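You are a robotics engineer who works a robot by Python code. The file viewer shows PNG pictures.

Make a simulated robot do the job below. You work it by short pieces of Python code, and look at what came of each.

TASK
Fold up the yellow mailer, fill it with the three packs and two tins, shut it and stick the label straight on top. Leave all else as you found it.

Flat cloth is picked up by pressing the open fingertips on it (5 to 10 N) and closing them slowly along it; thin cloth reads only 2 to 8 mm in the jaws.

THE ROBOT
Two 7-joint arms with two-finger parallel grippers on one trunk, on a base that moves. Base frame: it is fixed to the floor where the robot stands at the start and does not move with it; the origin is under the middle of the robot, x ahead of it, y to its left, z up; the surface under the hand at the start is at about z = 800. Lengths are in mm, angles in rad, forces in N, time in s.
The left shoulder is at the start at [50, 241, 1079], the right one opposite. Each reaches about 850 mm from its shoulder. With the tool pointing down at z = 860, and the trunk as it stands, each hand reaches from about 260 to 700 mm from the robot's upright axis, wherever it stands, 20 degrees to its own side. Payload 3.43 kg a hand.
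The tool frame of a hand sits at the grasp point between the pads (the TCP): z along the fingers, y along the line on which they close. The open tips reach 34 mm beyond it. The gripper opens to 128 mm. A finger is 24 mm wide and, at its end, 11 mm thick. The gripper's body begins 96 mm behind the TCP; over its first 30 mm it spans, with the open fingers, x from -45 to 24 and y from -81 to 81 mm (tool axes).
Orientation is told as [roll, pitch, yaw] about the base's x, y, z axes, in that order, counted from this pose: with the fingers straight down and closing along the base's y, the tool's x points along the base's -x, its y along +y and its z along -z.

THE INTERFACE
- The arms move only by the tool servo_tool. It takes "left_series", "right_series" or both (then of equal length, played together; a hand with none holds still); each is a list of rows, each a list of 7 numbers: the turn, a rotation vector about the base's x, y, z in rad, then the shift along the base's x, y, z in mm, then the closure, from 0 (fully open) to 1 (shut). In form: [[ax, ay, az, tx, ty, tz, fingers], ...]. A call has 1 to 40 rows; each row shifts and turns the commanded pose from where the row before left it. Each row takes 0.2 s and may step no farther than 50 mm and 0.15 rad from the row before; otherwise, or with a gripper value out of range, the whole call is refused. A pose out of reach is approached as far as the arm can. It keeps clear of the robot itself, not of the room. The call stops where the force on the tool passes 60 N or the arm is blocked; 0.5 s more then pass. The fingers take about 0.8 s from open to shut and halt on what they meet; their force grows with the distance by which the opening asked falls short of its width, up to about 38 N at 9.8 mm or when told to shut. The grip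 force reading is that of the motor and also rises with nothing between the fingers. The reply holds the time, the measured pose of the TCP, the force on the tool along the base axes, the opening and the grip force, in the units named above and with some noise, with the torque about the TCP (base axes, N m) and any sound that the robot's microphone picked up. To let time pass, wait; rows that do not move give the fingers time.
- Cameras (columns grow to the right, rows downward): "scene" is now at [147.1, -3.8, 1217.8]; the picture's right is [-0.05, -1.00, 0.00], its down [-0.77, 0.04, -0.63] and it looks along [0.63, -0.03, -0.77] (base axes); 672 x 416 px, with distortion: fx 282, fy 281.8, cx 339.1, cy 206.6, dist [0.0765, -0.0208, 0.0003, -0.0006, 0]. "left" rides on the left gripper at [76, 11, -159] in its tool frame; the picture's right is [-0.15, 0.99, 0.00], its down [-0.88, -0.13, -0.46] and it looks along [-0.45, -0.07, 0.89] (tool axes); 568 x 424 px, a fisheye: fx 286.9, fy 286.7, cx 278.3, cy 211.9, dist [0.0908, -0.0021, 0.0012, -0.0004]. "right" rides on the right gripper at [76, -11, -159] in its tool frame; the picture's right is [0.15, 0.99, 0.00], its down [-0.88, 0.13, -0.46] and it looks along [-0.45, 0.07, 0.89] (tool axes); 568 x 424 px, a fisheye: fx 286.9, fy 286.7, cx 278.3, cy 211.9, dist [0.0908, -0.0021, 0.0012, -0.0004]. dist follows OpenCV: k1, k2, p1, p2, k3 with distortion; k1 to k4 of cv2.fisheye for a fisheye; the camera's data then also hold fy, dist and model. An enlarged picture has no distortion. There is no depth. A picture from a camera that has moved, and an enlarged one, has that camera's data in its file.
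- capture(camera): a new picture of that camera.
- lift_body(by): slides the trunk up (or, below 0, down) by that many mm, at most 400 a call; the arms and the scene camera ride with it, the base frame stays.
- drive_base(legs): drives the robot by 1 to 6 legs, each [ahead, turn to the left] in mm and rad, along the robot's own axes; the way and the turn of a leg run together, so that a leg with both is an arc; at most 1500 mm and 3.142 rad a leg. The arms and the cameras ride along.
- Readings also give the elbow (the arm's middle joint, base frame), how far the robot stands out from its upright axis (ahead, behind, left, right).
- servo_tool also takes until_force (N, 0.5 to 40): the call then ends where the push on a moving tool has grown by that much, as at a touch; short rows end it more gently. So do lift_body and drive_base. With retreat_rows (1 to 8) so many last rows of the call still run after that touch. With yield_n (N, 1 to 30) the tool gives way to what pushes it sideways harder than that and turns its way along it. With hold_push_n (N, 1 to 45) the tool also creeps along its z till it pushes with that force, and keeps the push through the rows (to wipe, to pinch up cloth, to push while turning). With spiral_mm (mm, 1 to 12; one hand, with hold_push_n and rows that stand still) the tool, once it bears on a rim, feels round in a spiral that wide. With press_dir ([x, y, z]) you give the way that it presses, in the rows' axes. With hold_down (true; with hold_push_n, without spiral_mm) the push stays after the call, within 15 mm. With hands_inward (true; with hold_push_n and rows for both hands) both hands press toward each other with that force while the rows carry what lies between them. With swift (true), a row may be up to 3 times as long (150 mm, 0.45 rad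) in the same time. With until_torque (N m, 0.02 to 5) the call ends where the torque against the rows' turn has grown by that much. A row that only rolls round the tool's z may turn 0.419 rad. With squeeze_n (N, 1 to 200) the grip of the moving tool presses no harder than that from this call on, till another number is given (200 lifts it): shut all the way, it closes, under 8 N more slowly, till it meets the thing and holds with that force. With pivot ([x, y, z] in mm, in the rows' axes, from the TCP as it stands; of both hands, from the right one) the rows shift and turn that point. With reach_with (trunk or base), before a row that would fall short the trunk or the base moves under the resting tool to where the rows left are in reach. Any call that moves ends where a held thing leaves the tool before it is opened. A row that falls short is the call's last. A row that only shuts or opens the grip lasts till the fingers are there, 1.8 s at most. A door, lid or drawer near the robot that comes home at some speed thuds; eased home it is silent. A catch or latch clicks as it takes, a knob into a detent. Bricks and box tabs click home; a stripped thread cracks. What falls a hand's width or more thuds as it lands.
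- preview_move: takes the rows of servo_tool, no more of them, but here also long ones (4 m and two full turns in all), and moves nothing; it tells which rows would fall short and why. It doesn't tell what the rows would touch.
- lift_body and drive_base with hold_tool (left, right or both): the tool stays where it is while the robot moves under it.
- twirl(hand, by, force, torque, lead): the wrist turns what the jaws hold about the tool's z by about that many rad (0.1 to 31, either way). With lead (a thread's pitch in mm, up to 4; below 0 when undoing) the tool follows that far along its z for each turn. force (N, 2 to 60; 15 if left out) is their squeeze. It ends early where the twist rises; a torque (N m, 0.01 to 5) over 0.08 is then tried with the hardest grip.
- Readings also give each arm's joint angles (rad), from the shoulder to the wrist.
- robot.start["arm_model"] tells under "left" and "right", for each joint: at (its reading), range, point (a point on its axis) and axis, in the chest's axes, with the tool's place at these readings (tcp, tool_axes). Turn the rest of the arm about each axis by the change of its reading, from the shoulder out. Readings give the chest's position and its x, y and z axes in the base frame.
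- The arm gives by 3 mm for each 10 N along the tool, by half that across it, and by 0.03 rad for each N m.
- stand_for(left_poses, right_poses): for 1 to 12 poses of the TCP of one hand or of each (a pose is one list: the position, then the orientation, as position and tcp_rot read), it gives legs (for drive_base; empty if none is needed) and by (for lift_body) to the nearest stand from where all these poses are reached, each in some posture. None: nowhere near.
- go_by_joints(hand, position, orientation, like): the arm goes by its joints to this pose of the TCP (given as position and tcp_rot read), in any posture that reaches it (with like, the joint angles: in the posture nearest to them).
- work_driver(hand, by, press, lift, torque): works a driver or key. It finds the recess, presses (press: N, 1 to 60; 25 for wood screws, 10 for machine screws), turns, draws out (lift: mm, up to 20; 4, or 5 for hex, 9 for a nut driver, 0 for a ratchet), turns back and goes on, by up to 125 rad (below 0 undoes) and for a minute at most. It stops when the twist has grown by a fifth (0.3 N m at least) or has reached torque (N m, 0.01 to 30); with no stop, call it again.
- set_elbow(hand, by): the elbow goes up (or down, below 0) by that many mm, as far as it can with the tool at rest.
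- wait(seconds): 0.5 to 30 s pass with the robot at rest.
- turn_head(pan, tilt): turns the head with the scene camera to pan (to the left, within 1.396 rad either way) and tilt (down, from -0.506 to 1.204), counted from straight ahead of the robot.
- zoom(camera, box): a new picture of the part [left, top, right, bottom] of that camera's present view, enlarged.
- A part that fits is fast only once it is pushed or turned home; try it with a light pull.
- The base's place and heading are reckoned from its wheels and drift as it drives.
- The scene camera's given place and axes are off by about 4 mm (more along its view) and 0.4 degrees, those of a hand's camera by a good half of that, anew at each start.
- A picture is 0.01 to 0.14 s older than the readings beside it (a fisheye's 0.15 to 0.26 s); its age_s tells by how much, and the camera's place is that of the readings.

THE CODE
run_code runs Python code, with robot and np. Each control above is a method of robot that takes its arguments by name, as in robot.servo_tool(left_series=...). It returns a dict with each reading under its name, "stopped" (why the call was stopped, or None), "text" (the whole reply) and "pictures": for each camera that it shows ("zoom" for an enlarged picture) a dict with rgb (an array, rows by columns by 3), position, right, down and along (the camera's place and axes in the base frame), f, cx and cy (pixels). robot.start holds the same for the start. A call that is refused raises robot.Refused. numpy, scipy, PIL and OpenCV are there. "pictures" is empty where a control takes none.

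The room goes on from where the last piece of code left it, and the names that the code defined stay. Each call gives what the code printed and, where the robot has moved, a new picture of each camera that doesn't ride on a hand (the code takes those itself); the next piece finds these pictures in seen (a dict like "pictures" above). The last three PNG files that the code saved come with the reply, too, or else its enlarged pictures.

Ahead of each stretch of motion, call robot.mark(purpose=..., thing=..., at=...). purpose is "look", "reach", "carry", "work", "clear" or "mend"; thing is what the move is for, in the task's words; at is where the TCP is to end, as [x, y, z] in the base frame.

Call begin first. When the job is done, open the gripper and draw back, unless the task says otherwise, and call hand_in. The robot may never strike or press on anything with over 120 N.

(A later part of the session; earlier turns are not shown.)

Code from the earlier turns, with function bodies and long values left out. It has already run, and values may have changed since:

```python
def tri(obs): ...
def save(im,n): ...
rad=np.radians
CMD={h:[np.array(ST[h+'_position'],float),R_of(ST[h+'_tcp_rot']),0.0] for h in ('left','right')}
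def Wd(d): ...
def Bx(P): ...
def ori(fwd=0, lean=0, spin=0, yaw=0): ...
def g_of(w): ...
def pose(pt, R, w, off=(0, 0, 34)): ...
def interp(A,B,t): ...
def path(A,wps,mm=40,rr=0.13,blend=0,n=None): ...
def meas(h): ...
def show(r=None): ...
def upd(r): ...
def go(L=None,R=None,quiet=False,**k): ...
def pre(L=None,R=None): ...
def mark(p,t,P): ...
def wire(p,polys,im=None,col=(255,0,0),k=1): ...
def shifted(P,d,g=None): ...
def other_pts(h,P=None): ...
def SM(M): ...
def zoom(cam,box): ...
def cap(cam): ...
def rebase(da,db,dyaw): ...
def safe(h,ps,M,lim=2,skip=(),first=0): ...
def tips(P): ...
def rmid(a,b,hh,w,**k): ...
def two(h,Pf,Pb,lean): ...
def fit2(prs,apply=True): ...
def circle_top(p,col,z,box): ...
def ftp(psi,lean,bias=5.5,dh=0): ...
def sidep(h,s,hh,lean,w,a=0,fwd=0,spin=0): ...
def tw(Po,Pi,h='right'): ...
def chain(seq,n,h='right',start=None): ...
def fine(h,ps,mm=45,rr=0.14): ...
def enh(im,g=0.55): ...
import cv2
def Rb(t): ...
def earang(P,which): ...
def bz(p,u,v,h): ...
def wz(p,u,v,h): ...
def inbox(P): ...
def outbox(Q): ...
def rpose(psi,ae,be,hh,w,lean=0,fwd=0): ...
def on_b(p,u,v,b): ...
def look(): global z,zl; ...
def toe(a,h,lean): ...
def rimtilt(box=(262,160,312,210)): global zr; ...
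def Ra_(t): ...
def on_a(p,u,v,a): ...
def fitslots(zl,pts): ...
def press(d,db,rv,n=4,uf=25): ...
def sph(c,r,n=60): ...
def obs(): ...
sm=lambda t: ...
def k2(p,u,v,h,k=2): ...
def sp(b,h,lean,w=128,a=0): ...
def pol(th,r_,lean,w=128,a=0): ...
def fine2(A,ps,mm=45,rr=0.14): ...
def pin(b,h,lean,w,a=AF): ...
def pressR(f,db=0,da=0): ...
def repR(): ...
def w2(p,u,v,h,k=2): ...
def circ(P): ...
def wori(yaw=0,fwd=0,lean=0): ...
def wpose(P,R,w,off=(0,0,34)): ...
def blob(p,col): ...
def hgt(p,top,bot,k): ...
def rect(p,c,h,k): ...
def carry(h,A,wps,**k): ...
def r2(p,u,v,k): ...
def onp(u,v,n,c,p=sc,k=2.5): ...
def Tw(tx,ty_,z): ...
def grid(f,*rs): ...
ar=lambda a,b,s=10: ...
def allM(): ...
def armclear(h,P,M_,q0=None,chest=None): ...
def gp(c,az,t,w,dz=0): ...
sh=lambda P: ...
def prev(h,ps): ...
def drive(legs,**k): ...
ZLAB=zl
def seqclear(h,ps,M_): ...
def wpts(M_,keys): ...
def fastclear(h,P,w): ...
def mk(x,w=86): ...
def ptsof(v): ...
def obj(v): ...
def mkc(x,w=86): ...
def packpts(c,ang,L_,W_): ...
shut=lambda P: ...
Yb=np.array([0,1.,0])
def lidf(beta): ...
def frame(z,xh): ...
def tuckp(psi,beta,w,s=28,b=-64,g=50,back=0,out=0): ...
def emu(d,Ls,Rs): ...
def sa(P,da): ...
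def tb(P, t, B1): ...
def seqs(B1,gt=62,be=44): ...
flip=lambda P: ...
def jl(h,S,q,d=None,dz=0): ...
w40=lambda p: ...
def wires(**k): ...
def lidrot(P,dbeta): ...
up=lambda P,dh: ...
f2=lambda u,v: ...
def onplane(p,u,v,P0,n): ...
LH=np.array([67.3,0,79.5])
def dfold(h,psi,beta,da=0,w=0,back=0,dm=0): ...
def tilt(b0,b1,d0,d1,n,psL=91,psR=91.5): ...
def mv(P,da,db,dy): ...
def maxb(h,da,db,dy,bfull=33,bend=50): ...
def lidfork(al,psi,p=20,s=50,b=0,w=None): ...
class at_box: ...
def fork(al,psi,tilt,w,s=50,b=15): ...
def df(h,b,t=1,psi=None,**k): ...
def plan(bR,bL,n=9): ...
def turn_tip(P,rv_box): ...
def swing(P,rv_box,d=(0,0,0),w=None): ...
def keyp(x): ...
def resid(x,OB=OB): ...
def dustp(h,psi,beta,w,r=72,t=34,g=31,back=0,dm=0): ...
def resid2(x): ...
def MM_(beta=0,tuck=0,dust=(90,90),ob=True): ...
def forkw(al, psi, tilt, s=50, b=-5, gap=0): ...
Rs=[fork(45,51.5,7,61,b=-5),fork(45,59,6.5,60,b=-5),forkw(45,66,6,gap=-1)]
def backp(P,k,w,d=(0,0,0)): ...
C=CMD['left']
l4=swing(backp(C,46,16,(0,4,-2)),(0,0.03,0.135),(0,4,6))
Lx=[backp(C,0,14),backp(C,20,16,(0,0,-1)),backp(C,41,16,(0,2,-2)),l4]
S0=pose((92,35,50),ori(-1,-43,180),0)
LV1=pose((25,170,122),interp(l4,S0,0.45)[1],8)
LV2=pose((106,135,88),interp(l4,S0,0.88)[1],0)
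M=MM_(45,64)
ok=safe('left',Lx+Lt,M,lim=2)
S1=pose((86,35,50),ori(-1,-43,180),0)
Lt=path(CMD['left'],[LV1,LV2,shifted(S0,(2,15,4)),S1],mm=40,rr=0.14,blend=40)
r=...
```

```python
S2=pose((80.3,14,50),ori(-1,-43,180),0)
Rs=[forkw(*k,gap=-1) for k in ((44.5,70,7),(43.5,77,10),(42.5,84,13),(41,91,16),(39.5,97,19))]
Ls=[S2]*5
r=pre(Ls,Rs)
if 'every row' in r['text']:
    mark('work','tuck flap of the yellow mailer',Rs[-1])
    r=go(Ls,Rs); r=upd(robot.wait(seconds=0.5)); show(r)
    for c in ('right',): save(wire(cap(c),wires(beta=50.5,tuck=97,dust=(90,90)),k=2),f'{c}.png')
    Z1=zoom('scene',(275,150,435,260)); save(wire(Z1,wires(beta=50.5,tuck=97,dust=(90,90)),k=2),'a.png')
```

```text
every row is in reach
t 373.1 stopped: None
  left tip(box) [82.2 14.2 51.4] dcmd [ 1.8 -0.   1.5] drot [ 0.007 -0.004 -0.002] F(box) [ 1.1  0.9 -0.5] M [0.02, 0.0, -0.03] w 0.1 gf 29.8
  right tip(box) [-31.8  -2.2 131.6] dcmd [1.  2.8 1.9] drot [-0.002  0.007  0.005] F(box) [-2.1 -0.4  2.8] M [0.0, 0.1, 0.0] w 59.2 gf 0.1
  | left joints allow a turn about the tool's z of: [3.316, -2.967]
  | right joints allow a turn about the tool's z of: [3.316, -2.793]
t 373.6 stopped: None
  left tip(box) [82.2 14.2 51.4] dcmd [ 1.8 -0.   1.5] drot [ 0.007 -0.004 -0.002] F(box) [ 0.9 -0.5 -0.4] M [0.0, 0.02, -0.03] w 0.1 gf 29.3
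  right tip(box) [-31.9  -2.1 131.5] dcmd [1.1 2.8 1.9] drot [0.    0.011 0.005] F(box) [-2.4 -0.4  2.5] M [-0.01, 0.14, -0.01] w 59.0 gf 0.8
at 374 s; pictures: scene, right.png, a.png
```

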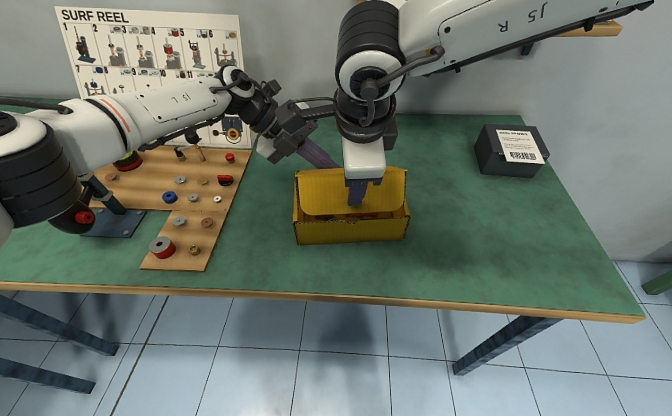

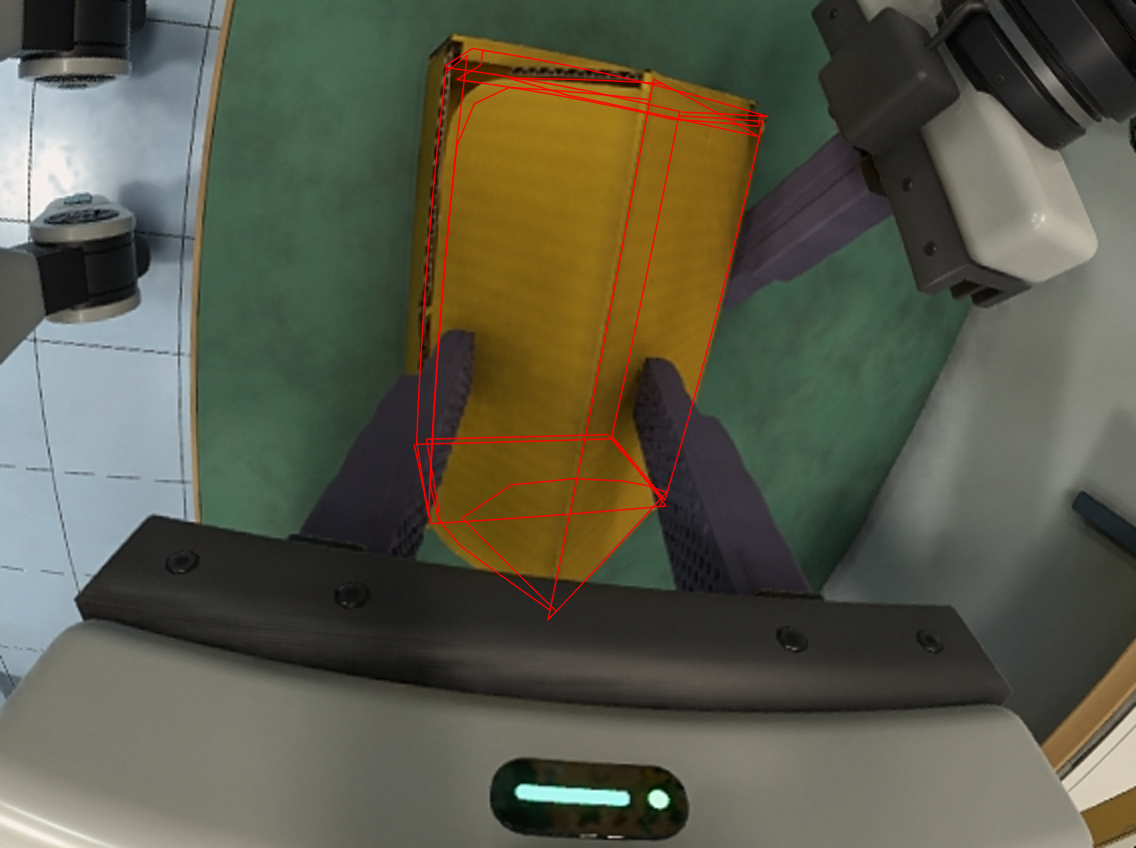

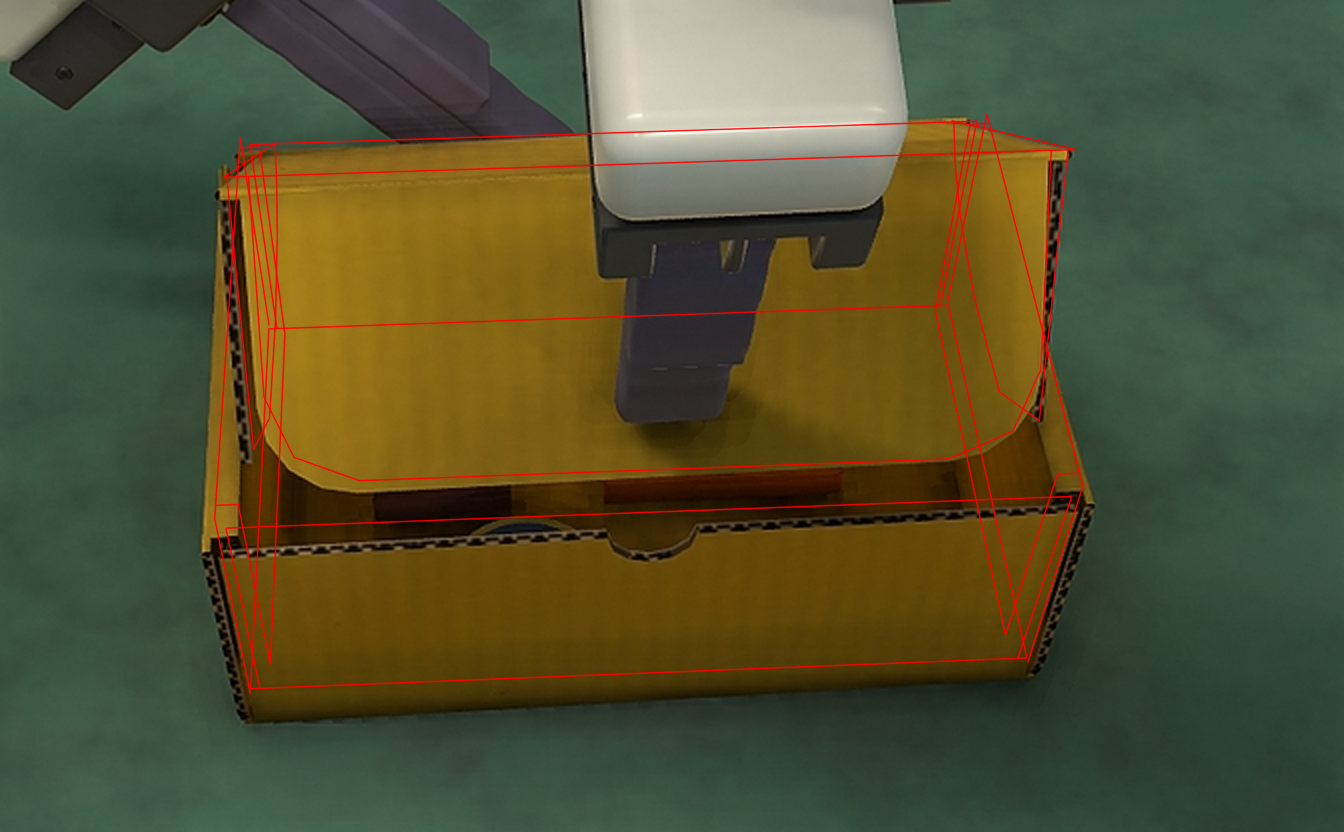

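```python
Rs=[forkw(*k,gap=-1) for k in ((38,102,22),(36.2,106,24),(34.5,107,25))]
r=go(None,Rs); r=upd(robot.wait(seconds=0.5)); show(r)
Zr=zoom('right',(190,0,310,200)); save(np.hstack([enh(Zr['rgb'],.7),wire(Zr,wires(beta=55.5,tuck=107,dust=(90,90)))]),'right.png')
Z1=zoom('scene',(275,150,435,260)); save(cv2.resize(enh(Z1['rgb'],.7),None,fx=2,fy=2,interpolation=cv2.INTER_CUBIC),'a.png')
```

```text
t 374.4 stopped: None
  left tip(box) [82.4 14.3 51.6] dcmd [2.  0.2 1.7] drot [ 0.004 -0.004 -0.002] F(box) [ 1.3  1.1 -0.4] M [0.01, -0.02, -0.05] w 0.1 gf 28.8
  right tip(box) [-29.9  -3.1 118.6] dcmd [0.2 1.8 1.4] drot [0.    0.004 0.002] F(box) [-2.9  0.2  2.5] M [-0.03, 0.12, 0.02] w 56.4 gf 0.5
  | right joints allow a turn about the tool's z of: [2.967, -2.967]
t 374.9 stopped: None
  left tip(box) [82.4 14.4 51.5] dcmd [2.  0.2 1.7] drot [ 0.008 -0.004 -0.002] F(box) [ 1.8  1.4 -0.2] M [0.0, 0.02, 0.0] w 0.1 gf 29.4
  right tip(box) [-29.8  -3.  118.5] dcmd [0.3 1.9 1.3] drot [-0.001  0.003  0.008] F(box) [-2.8  0.3  1.5] M [0.03, 0.09, 0.0] w 56.4 gf 0.5
at 375 s; pictures: scene, right.png, a.png
```

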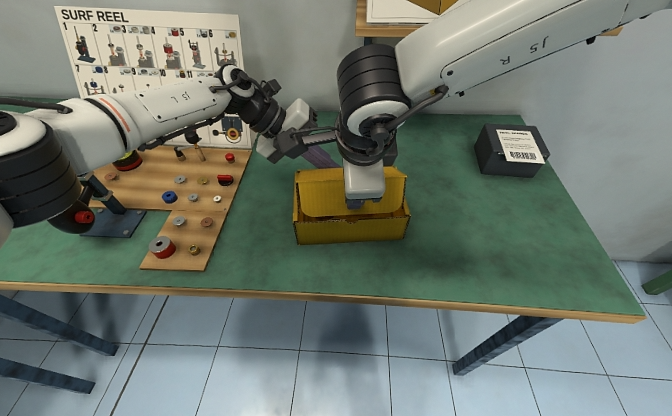

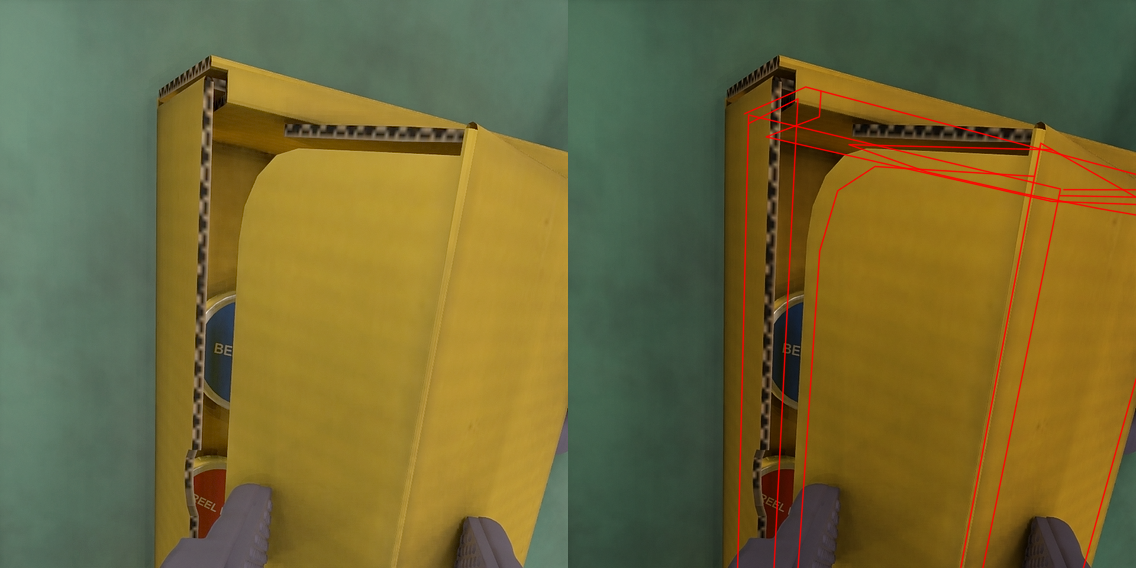

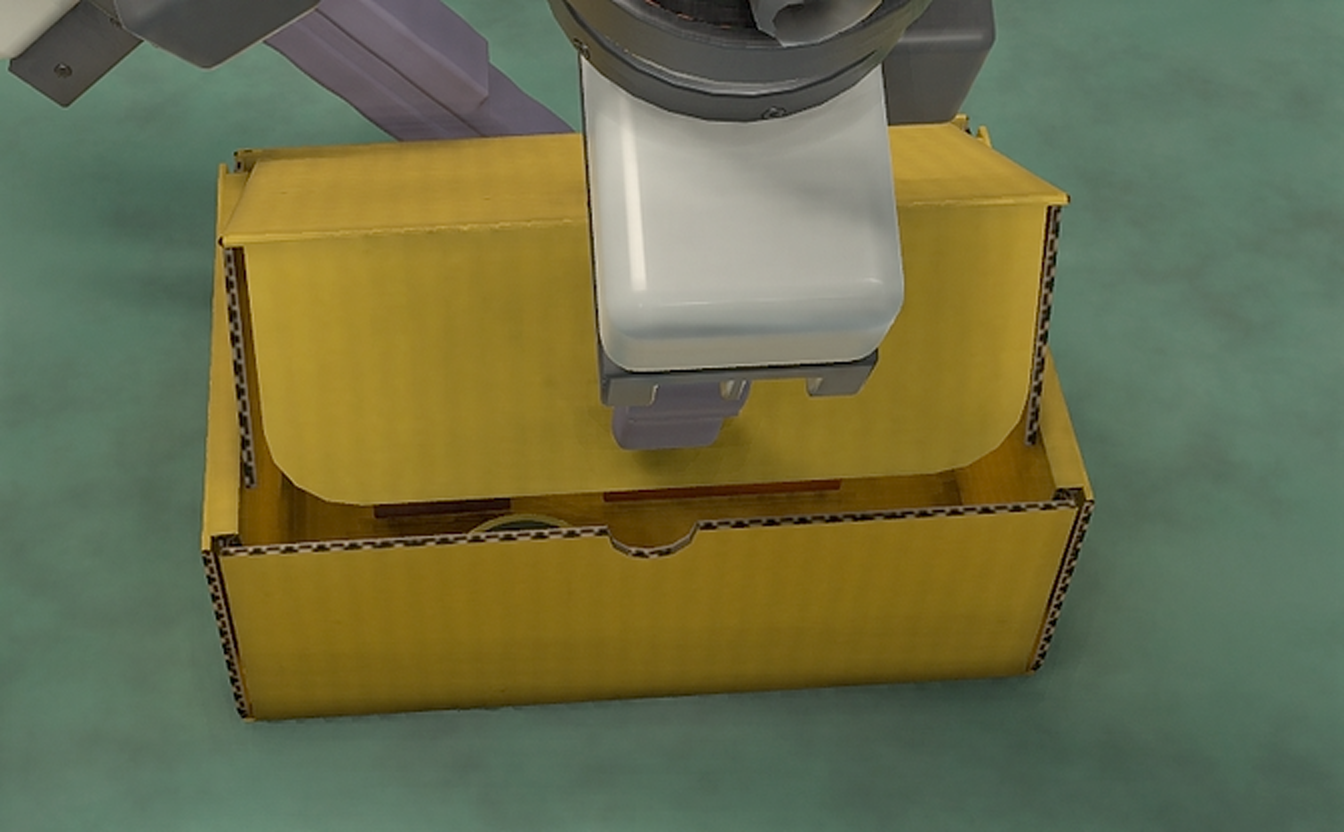

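```python
def press(al,r,tilt,w,b=-5,gap=-1):
    e,n=lidf(90-al); A=LH+r*e-(1.25+gap)*n; t=rad(tilt); y=np.array([np.cos(t),0,np.sin(t)]); z=np.array([y[2],0,-y[0]])
    return pose(A+b*Yb-y*w/2,frame(z,Yb),w)
Rs=[forkw(31,106,25.5,gap=-1),forkw(27.5,104,26,gap=-1)]
print([tips(P) for P in Rs]); A_=np.array(tips(Rs[-1])[1])-LH; r0=np.hypot(A_[0],A_[2]); print(r0)
Rs+=[press(26.5,r0,26,70),press(25,r0,25,78)]
print([tips(P) for P in Rs[2:]])
mark('work','lid of the yellow mailer',Rs[-1])
r=go(None,Rs); r=upd(robot.wait(seconds=0.5)); show(r)
Zr=zoom('right',(190,0,310,200)); save(np.hstack([enh(Zr['rgb'],.7),wire(Zr,wires(beta=65,tuck=100,dust=(90,90)))]),'right.png')
Z1=zoom('scene',(275,150,435,260)); save(cv2.resize(enh(Z1['rgb'],.7),None,fx=2,fy=2,interpolation=cv2.INTER_CUBIC),'a.png')
```

```text
[[[-58.0, -5.0, 98.0], [-5.0, -5.0, 123.0]], [[-60.0, -5.0, 91.0], [-5.0, -5.0, 118.0]]]
81.91178181433975
[[[-69.0, -5.0, 86.0], [-6.0, -5.0, 116.0]], [[-78.0, -5.0, 81.0], [-7.0, -5.0, 114.0]]]
t 376.2 stopped: None
  left tip(box) [81.9 13.9 51.2] dcmd [ 1.6 -0.3  1.4] drot [ 0.009 -0.002 -0.002] F(box) [ 0.1 -0.4 -0.7] M [0.05, 0.03, 0.01] w 0.1 gf 29.5
  right tip(box) [-39.1  -3.7 100.4] dcmd [2.9 1.2 2.4] drot [-0.    -0.008  0.003] F(box) [0.8 0.4 4.3] M [-0.01, -0.21, 0.01] w 78.9 gf 1.8
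  | right joints allow a turn about the tool's z of: [2.967, -3.142]
t 376.7 stopped: None
  left tip(box) [82.1 14.1 51.3] dcmd [ 1.7 -0.1  1.5] drot [ 0.008 -0.004 -0.002] F(box) [ 0.7 -0.2 -0.3] M [0.0, -0.01, 0.01] w 0.1 gf 29.7
  right tip(box) [-39.1  -3.6 100.4] dcmd [2.9 1.3 2.4] drot [-0.    -0.006  0.003] F(box) [ 1.7 -0.5  3.3] M [-0.03, -0.22, 0.0] w 78.9 gf 0.4
at 377 s; pictures: scene, right.png, a.png
```

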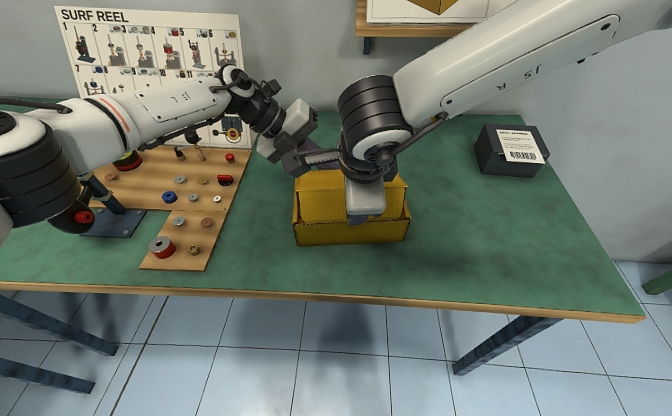

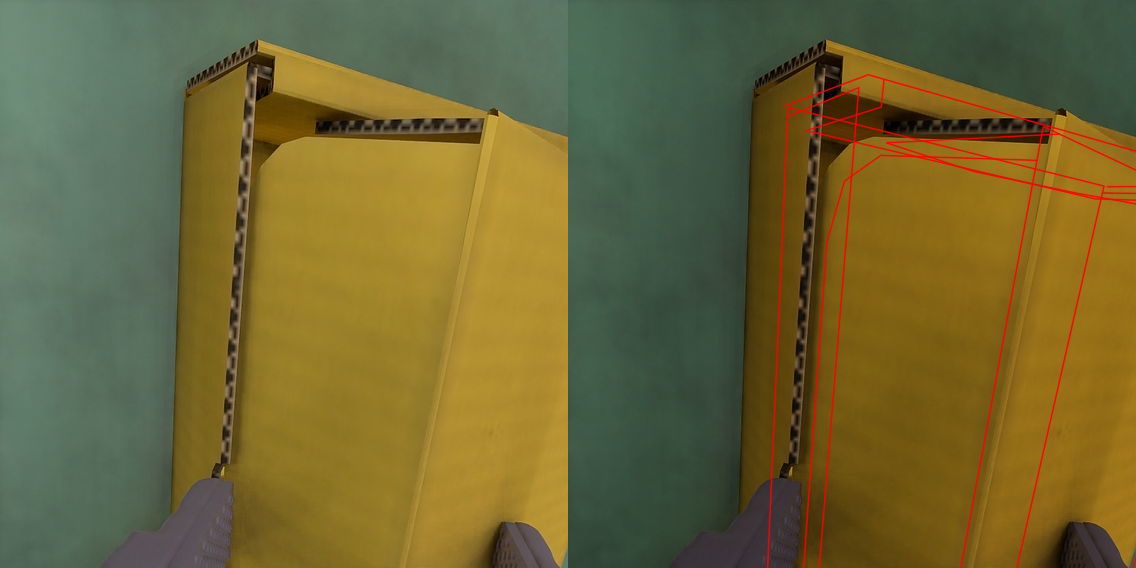

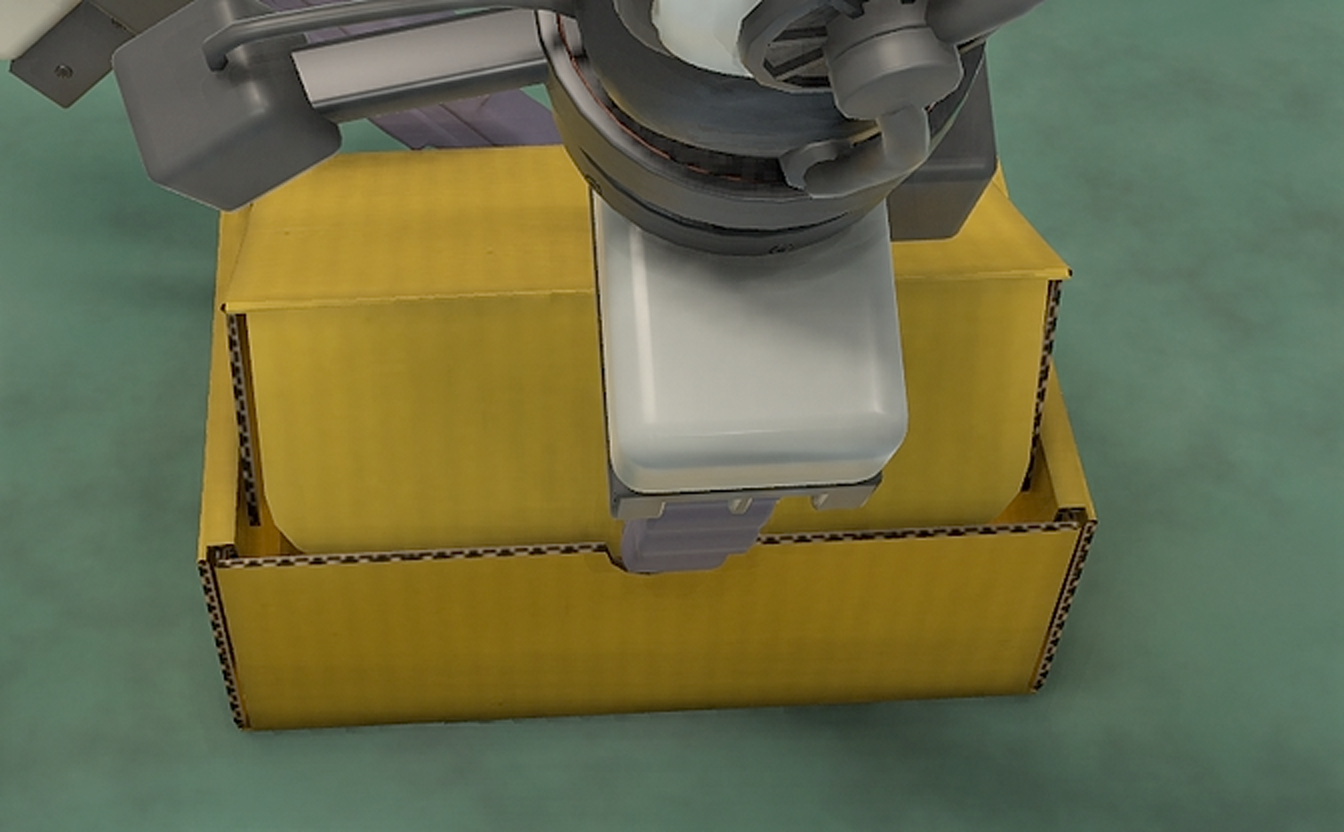

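```python
rebase(-3,0,0)
Rs=[press(24.5,79,25,92)]+[press(a,80,25,94) for a in (20,14,8,3,0)]
print([tips(P) for P in Rs])
r=pre(None,Rs)
if 'every row' in r['text']:
    mark('work','lid of the yellow mailer',Rs[-1])
    r=go(None,Rs); r=upd(robot.wait(seconds=0.5)); show(r)
    p=cap('right'); save(wire(p,wires(beta=90,tuck=87,dust=(90,90)),k=2),'right.png')
    Z1=zoom('scene',(275,150,435,260)); save(cv2.resize(enh(Z1['rgb'],.7),None,fx=2,fy=2,interpolation=cv2.INTER_CUBIC),'a.png')
```

```text
[[[-88.0, -5.0, 74.0], [-4.0, -5.0, 112.0]], [[-93.0, -5.0, 67.0], [-8.0, -5.0, 107.0]], [[-95.0, -5.0, 59.0], [-10.0, -5.0, 99.0]], [[-97.0, -5.0, 51.0], [-12.0, -5.0, 91.0]], [[-98.0, -5.0, 44.0], [-13.0, -5.0, 84.0]], [[-98.0, -5.0, 40.0], [-13.0, -5.0, 80.0]]]
every row is in reach
t 378.2 stopped: stopped in row 6 (right hand): the force on the tool passed its limit at 61 N (the readings are from after the stop); the commanded pose is now the measured one
  left tip(box) [85.  15.2 51.7] dcmd [1.6 1.1 1.8] drot [ 0.005 -0.002  0.   ] F(box) [ 0.3 -0.1  0.4] M [0.0, -0.01, 0.01] w 0.1 gf 29.6
  right tip(box) [-58.1  -2.5  87.4] dcmd [0. 0. 0.] drot [0. 0. 0.] F(box) [ 0.3 -0.4  0. ] M [0.03, -0.05, -0.01] w 93.6 gf 0.2
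  | right joints allow a turn about the tool's z of: [3.316, -3.142]
  | stops so far: 1, the hardest at 61 N
  | stopped in row 6 (right hand): the force on the tool passed its limit at 61 N (the readings are from after the stop); the commanded pose is now the measured one
t 378.7 stopped: None
  left tip(box) [85.1 13.9 50.2] dcmd [ 1.7 -0.3  0.3] drot [ 0.006 -0.004  0.   ] F(box) [0.8 0.4 0.9] M [-0.01, -0.01, 0.0] w 0.1 gf 30.0
  right tip(box) [-58.7  -3.5  87.9] dcmd [-1.2 -1.3  0.3] drot [ 0.009 -0.017 -0.001] F(box) [-0.8 -0.2 -0.7] M [0.01, -0.03, -0.01] w 91.2 gf 0.0
  | stops so far: 1, the hardest at 61 N
at 379 s; hardest force stop 61 N; pictures: scene, right.png, a.png
```

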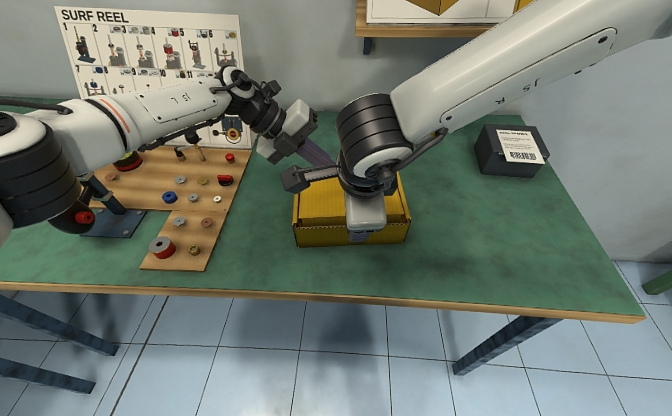

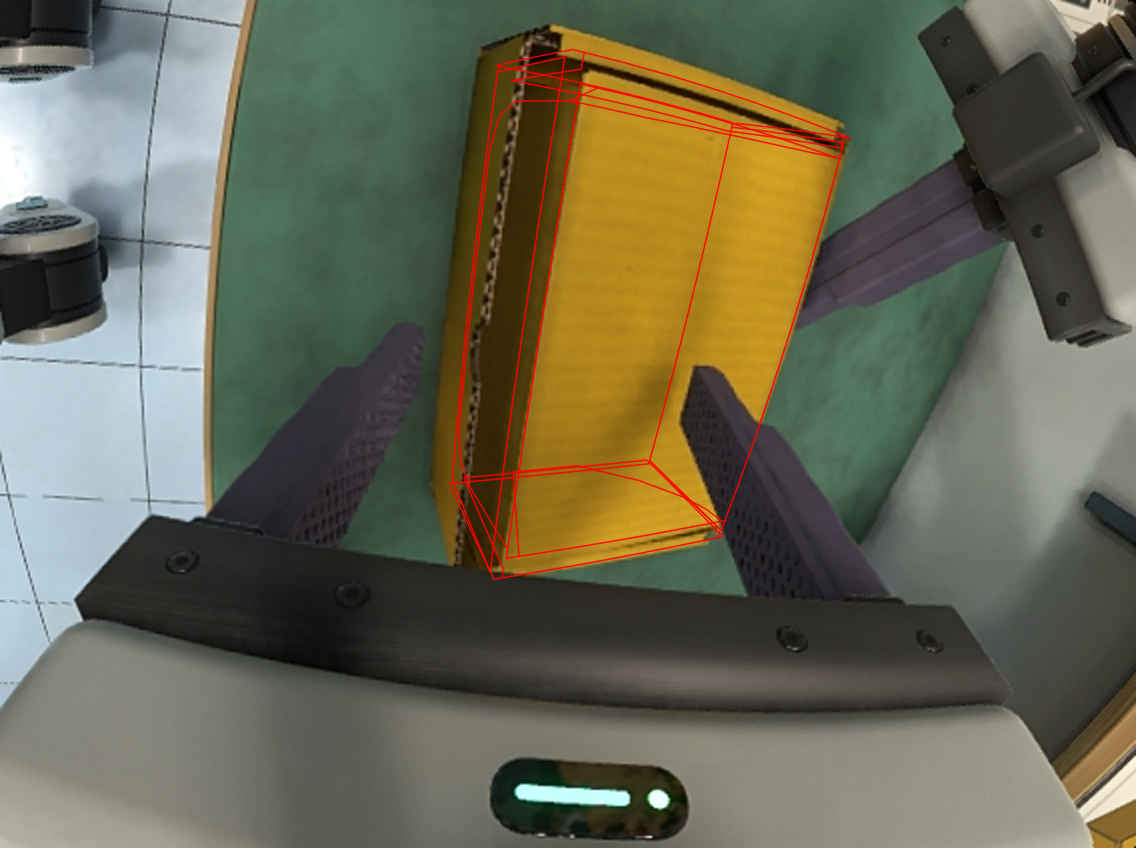

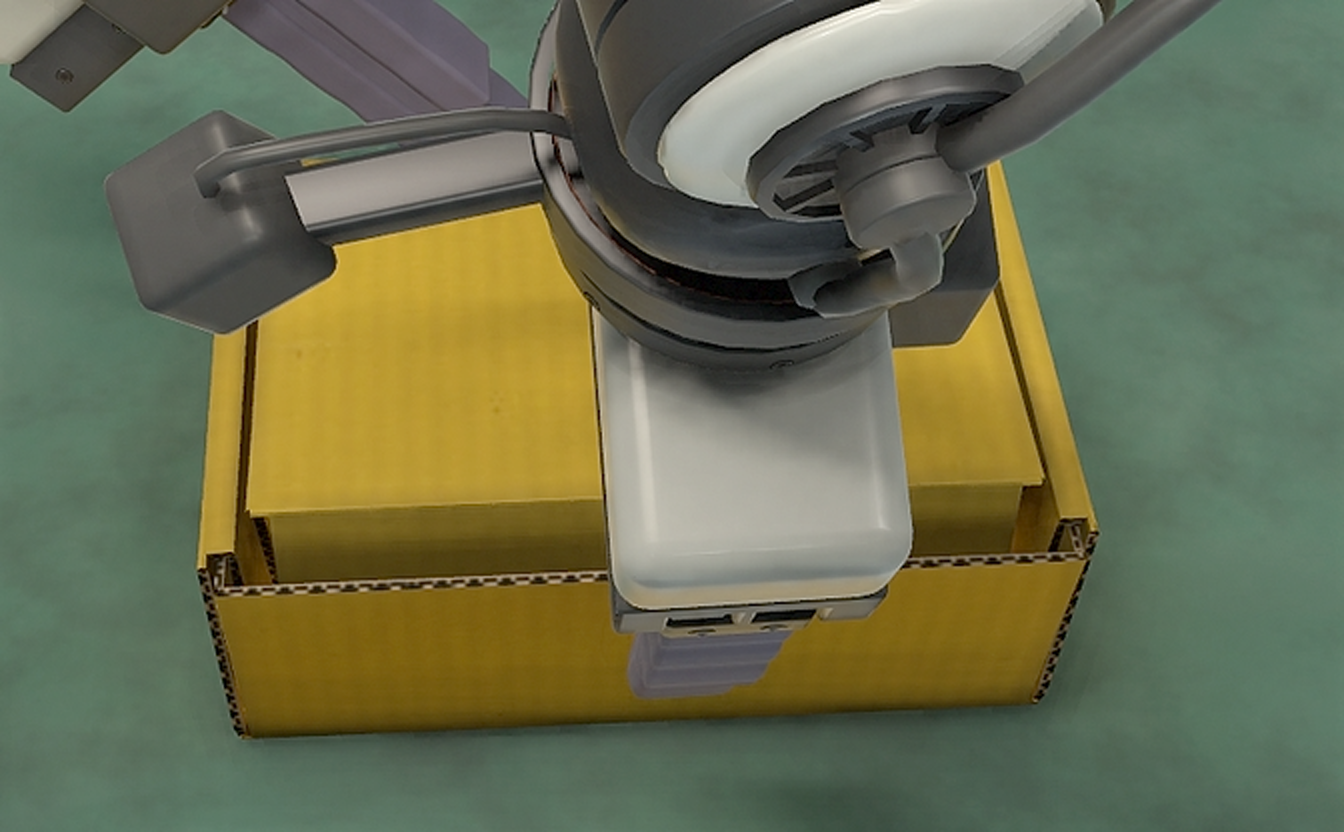

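```python
PS={c:cap(c) for c in ('scene','left','right')}
Zr=zoom('right',(225,0,325,100)); Zr2=zoom('right',(205,200,305,300)); Zr3=zoom('right',(350,20,450,120))
save(np.hstack([enh(Zr['rgb'],.6),enh(Zr2['rgb'],.6),enh(Zr3['rgb'],.6)]),'a.png')
save(wire(PS['left'],wires(beta=90,tuck=87,dust=(90,90)),k=2),'left.png')
Zs1=zoom('scene',(280,200,330,255)); Zs2=zoom('scene',(375,195,425,250))
save(np.hstack([enh(Zs1['rgb'],.6),enh(Zs2['rgb'],.6)]),'b.png')
```

```text
at 379 s; pictures: a.png, left.png, b.png
```

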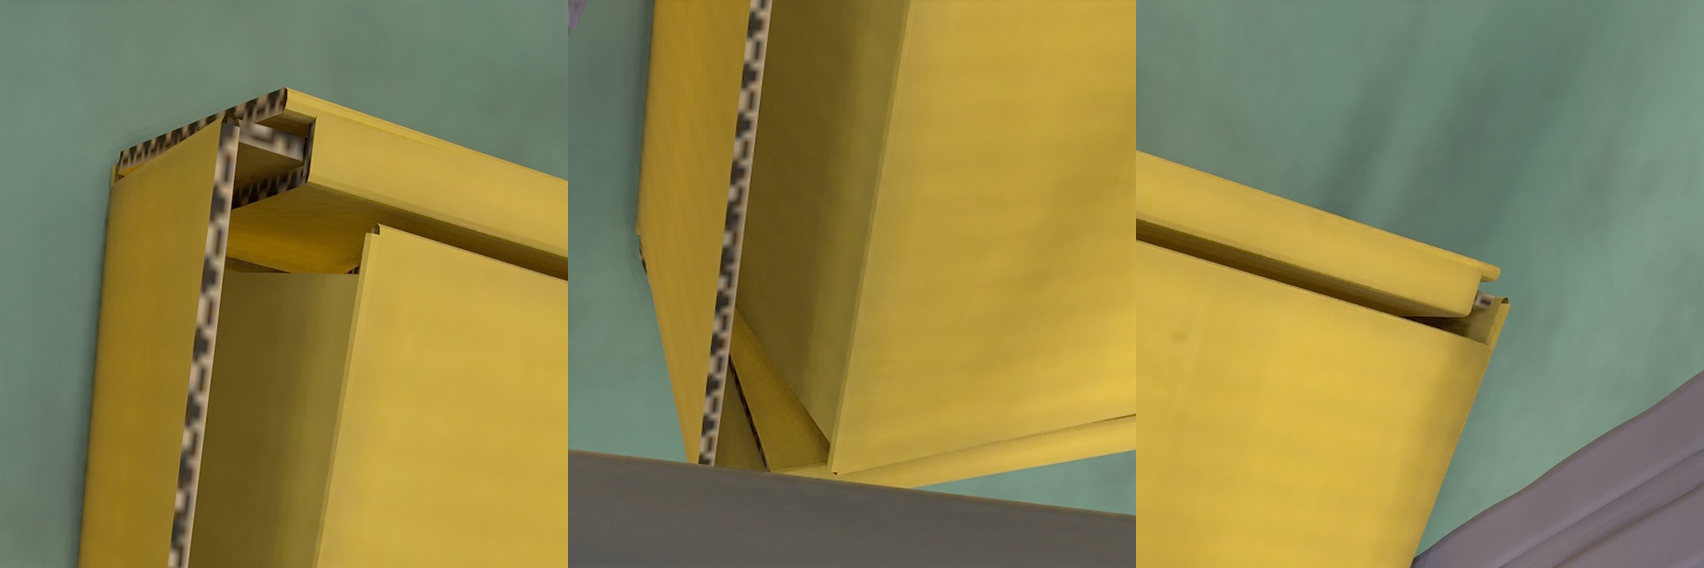

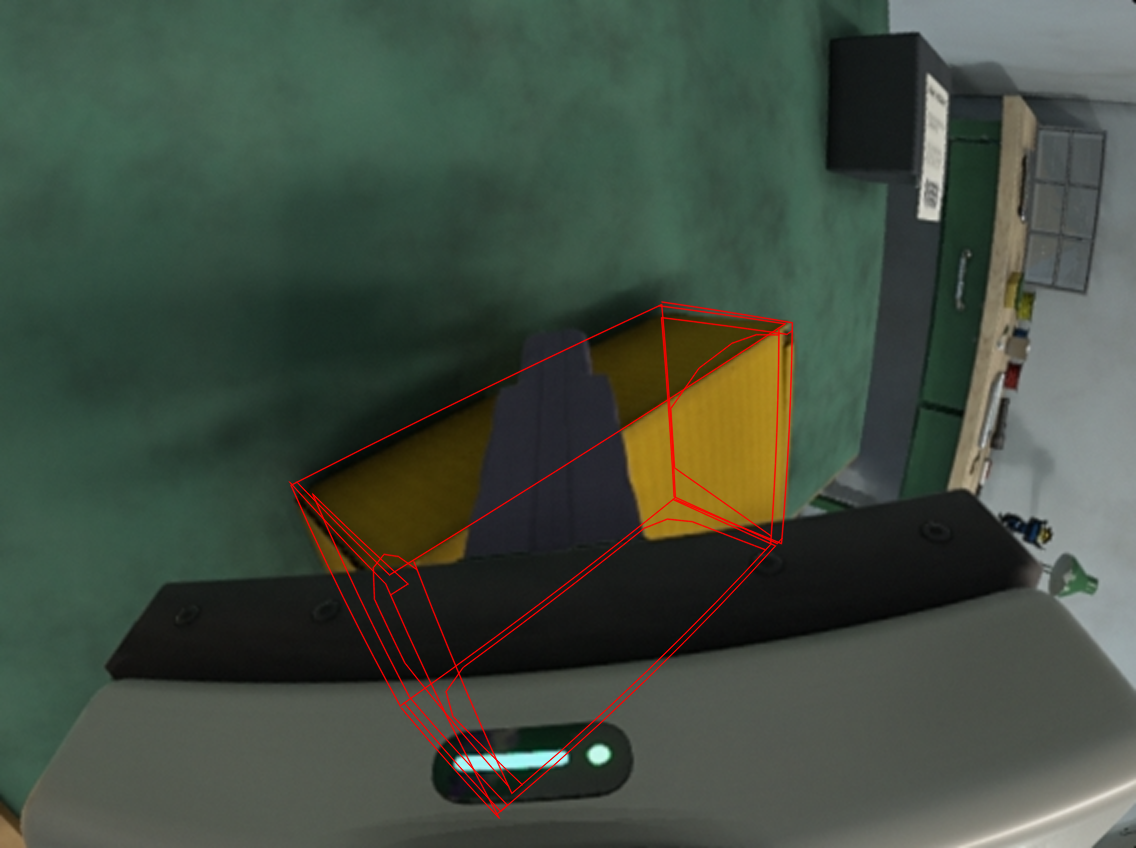

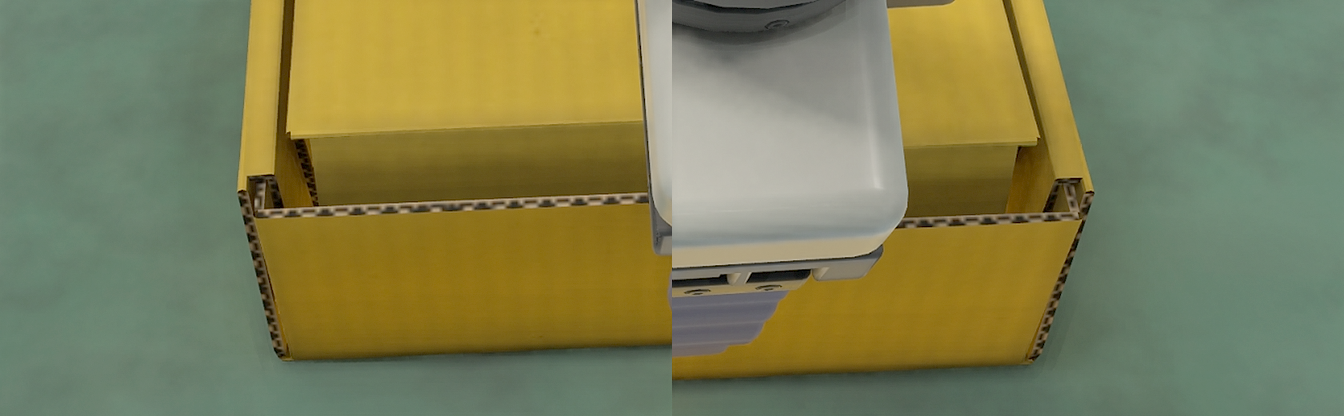

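```python
def triS(o):
    oo=[]
    for p,u,v in o:
        if p in (Zs1,Zs2) if False else (p is Zs1 or p is Zs2): p=dict(p); p['position']=np.array(p['position'])+Wd((4,-1.5,0))
        oo.append((p,u,v))
    X,e=tri(oo); return Bx(X).round(1),e
for nm,o in (('outer top',[(Zr,287,90),(Zs1,241,191)]),('front top',[(Zr,228,122),(Zs1,257,214)]),('bead L',[(Zr,376,229),(Zs1,289,134)]),('bottom',[(Zr,118,168),(Zs1,282,360)]),('bead R',[(Zr2,835-568,472),(Zs2,1038-672,141)]),('bottom R',[(Zr2,640-568,245),(Zs2,1033-672,362)])):
    print(nm,*triS(o))
for h in (79.5,82): print(h,'back outer',bz(Zr3,362,270,h),'back wall',bz(Zr3,369,300,h),'hinge',bz(Zr3,351,342,h),'bead',bz(Zr,376,229,h),'front',bz(Zr,228,122,h),bz(Zr2,707-568,455,h),'outer',bz(Zr,287,90,h))
```

```text
outer top [-77.7 109.   85.2] [2.4, 2.4]
front top [-84.2 104.7  84.4] [2.1, 2.1]
bead L [-64.   97.6  88.2] [2.0, 2.0]
bottom [-73.9 108.8   1.5] [2.3, 2.3]
bead R [-65.7 -95.7  89. ] [1.1, 1.1]
bottom R [ -77.5 -106.5    7.6] [0.8, 0.8]
79.5 back outer [ 64.6 110.9  79.5] back wall [ 69.4 106.7  79.5] hinge [68.7 99.3 79.5] bead [-59.7 100.9  79.5] front [-82.2 107.7  79.5] [-84.6 -95.7  79.5] outer [-74.9 112.6  79.5]
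82 back outer [ 61.7 110.4  82. ] back wall [ 66.4 106.2  82. ] hinge [65.7 98.9 82. ] bead [-60.9 100.5  82. ] front [-83.1 107.3  82. ] [-85.4 -93.3  82. ] outer [-75.9 112.1  82. ]
at 379 s; pictures: none, as the robot has not moved
```

```python
for h in CMD: CMD[h]=meas(h)
CMD['right'][2]=g_of(92); CMD['left'][2]=1.0
C=CMD['right']; print(tips(C))
Rs=[shifted(C,(d,0,-3*min(1,d/10))) for d in (10,16,20,24,27,30,33,36,39,42)]
mark('work','front wall of the yellow mailer',Rs[-2])
r=go(None,Rs,until_force=8); r=upd(robot.wait(seconds=0.5)); show(r); print(tips(meas('right')))
Zr=zoom('right',(190,0,440,250)); save(enh(Zr['rgb'],.7),'right.png')
Z1=zoom('scene',(275,150,435,260)); save(cv2.resize(enh(Z1['rgb'],.7),None,fx=2,fy=2,interpolation=cv2.INTER_CUBIC),'a.png')
```

```text
[[-101.0, -4.0, 69.0], [-17.0, -3.0, 106.0]]
t 381.3 stopped: None
  left tip(box) [86.9 17.3 51. ] dcmd [1.7 3.4 0.8] drot [ 0.001 -0.005 -0.   ] F(box) [5.3 1.7 0. ] M [0.05, 0.01, -0.07] w 0.1 gf 29.3
  right tip(box) [-18.3  -2.2  85.7] dcmd [-1.1  1.5  1. ] drot [-0.006  0.016  0.002] F(box) [-5.5 -1.6  0.7] M [-0.1, 0.31, 0.11] w 91.9 gf 1.9
  | right joints allow a turn about the tool's z of: [2.967, -2.967]
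  | stops so far: 1, the hardest at 61 N
t 381.8 stopped: None
  left tip(box) [86.8 17.3 51. ] dcmd [1.6 3.4 0.8] drot [ 0.001 -0.005 -0.   ] F(box) [ 5.7  2.4 -0.2] M [0.04, -0.02, -0.05] w 0.1 gf 30.5
  right tip(box) [-18.3  -2.2  85.7] dcmd [-1.1  1.5  1. ] drot [-0.005  0.016  0.003] F(box) [-5.1 -2.5  0.1] M [-0.09, 0.28, 0.09] w 91.9 gf 2.6
  | stops so far: 1, the hardest at 61 N
[[-61.0, -3.0, 68.0], [24.0, -1.0, 104.0]]
at 382 s; pictures: scene, right.png, a.png
```

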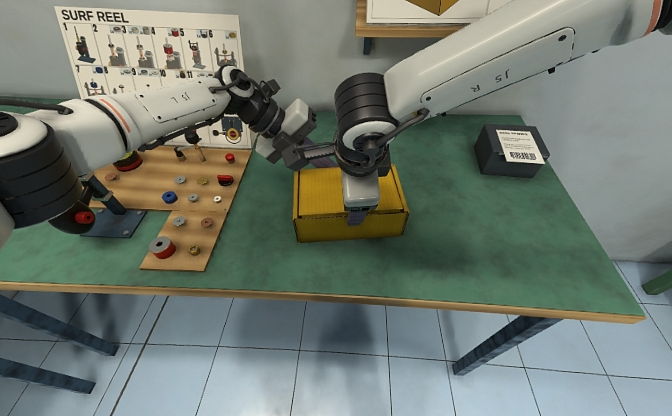

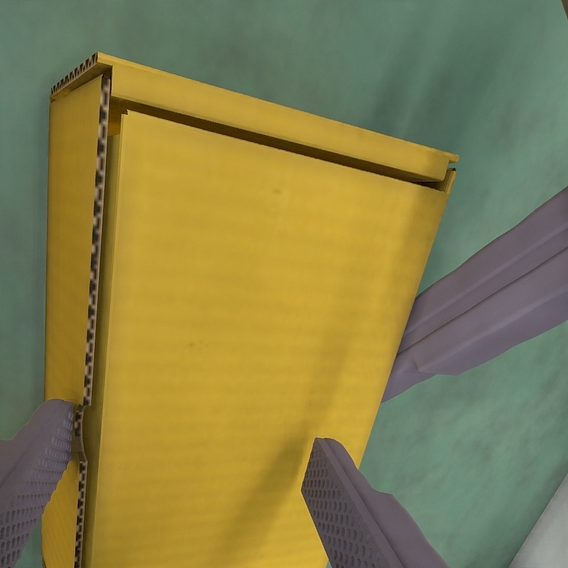

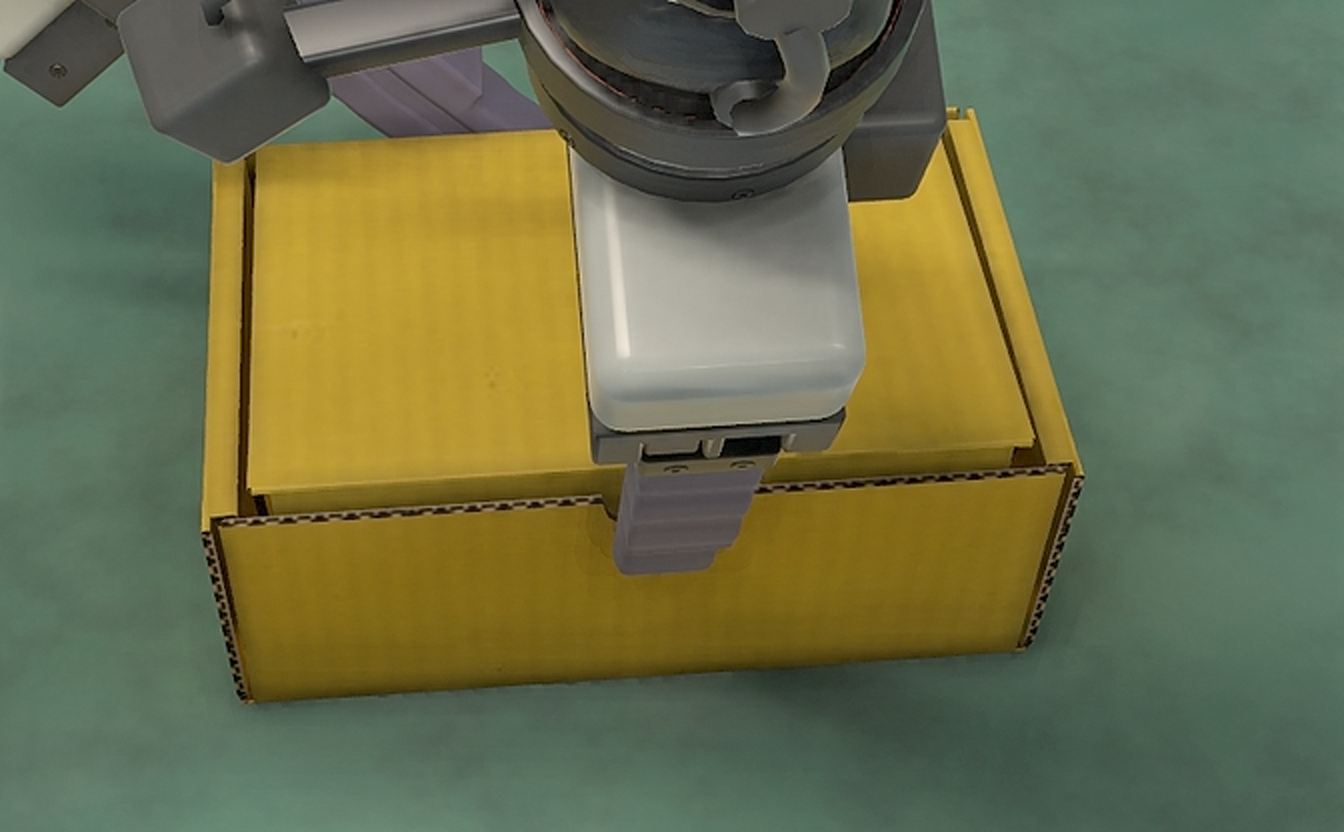

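```python
ZL=zoom('left',(400,5,510,125)); ZS=zoom('scene',(465,115,560,185))
save(cv2.resize(enh(ZL['rgb'],.6),None,fx=2,fy=2,interpolation=cv2.INTER_CUBIC),'a.png'); save(cv2.resize(enh(ZS['rgb'],.7),None,fx=2,fy=2,interpolation=cv2.INTER_CUBIC),'b.png')
save(cv2.resize(enh(ZLAB['rgb'],.7),None,fx=2,fy=2,interpolation=cv2.INTER_CUBIC),'c.png'); print(ZLAB['position'],ZL['position'],ZS['position'])
```

```text
[ 593.93086753 -347.44654881 1060.89878616] [774.96554825  89.80573721 997.337927  ] [ 229.2   -2.9 1297.5]
at 382 s; pictures: a.png, b.png, c.png
```

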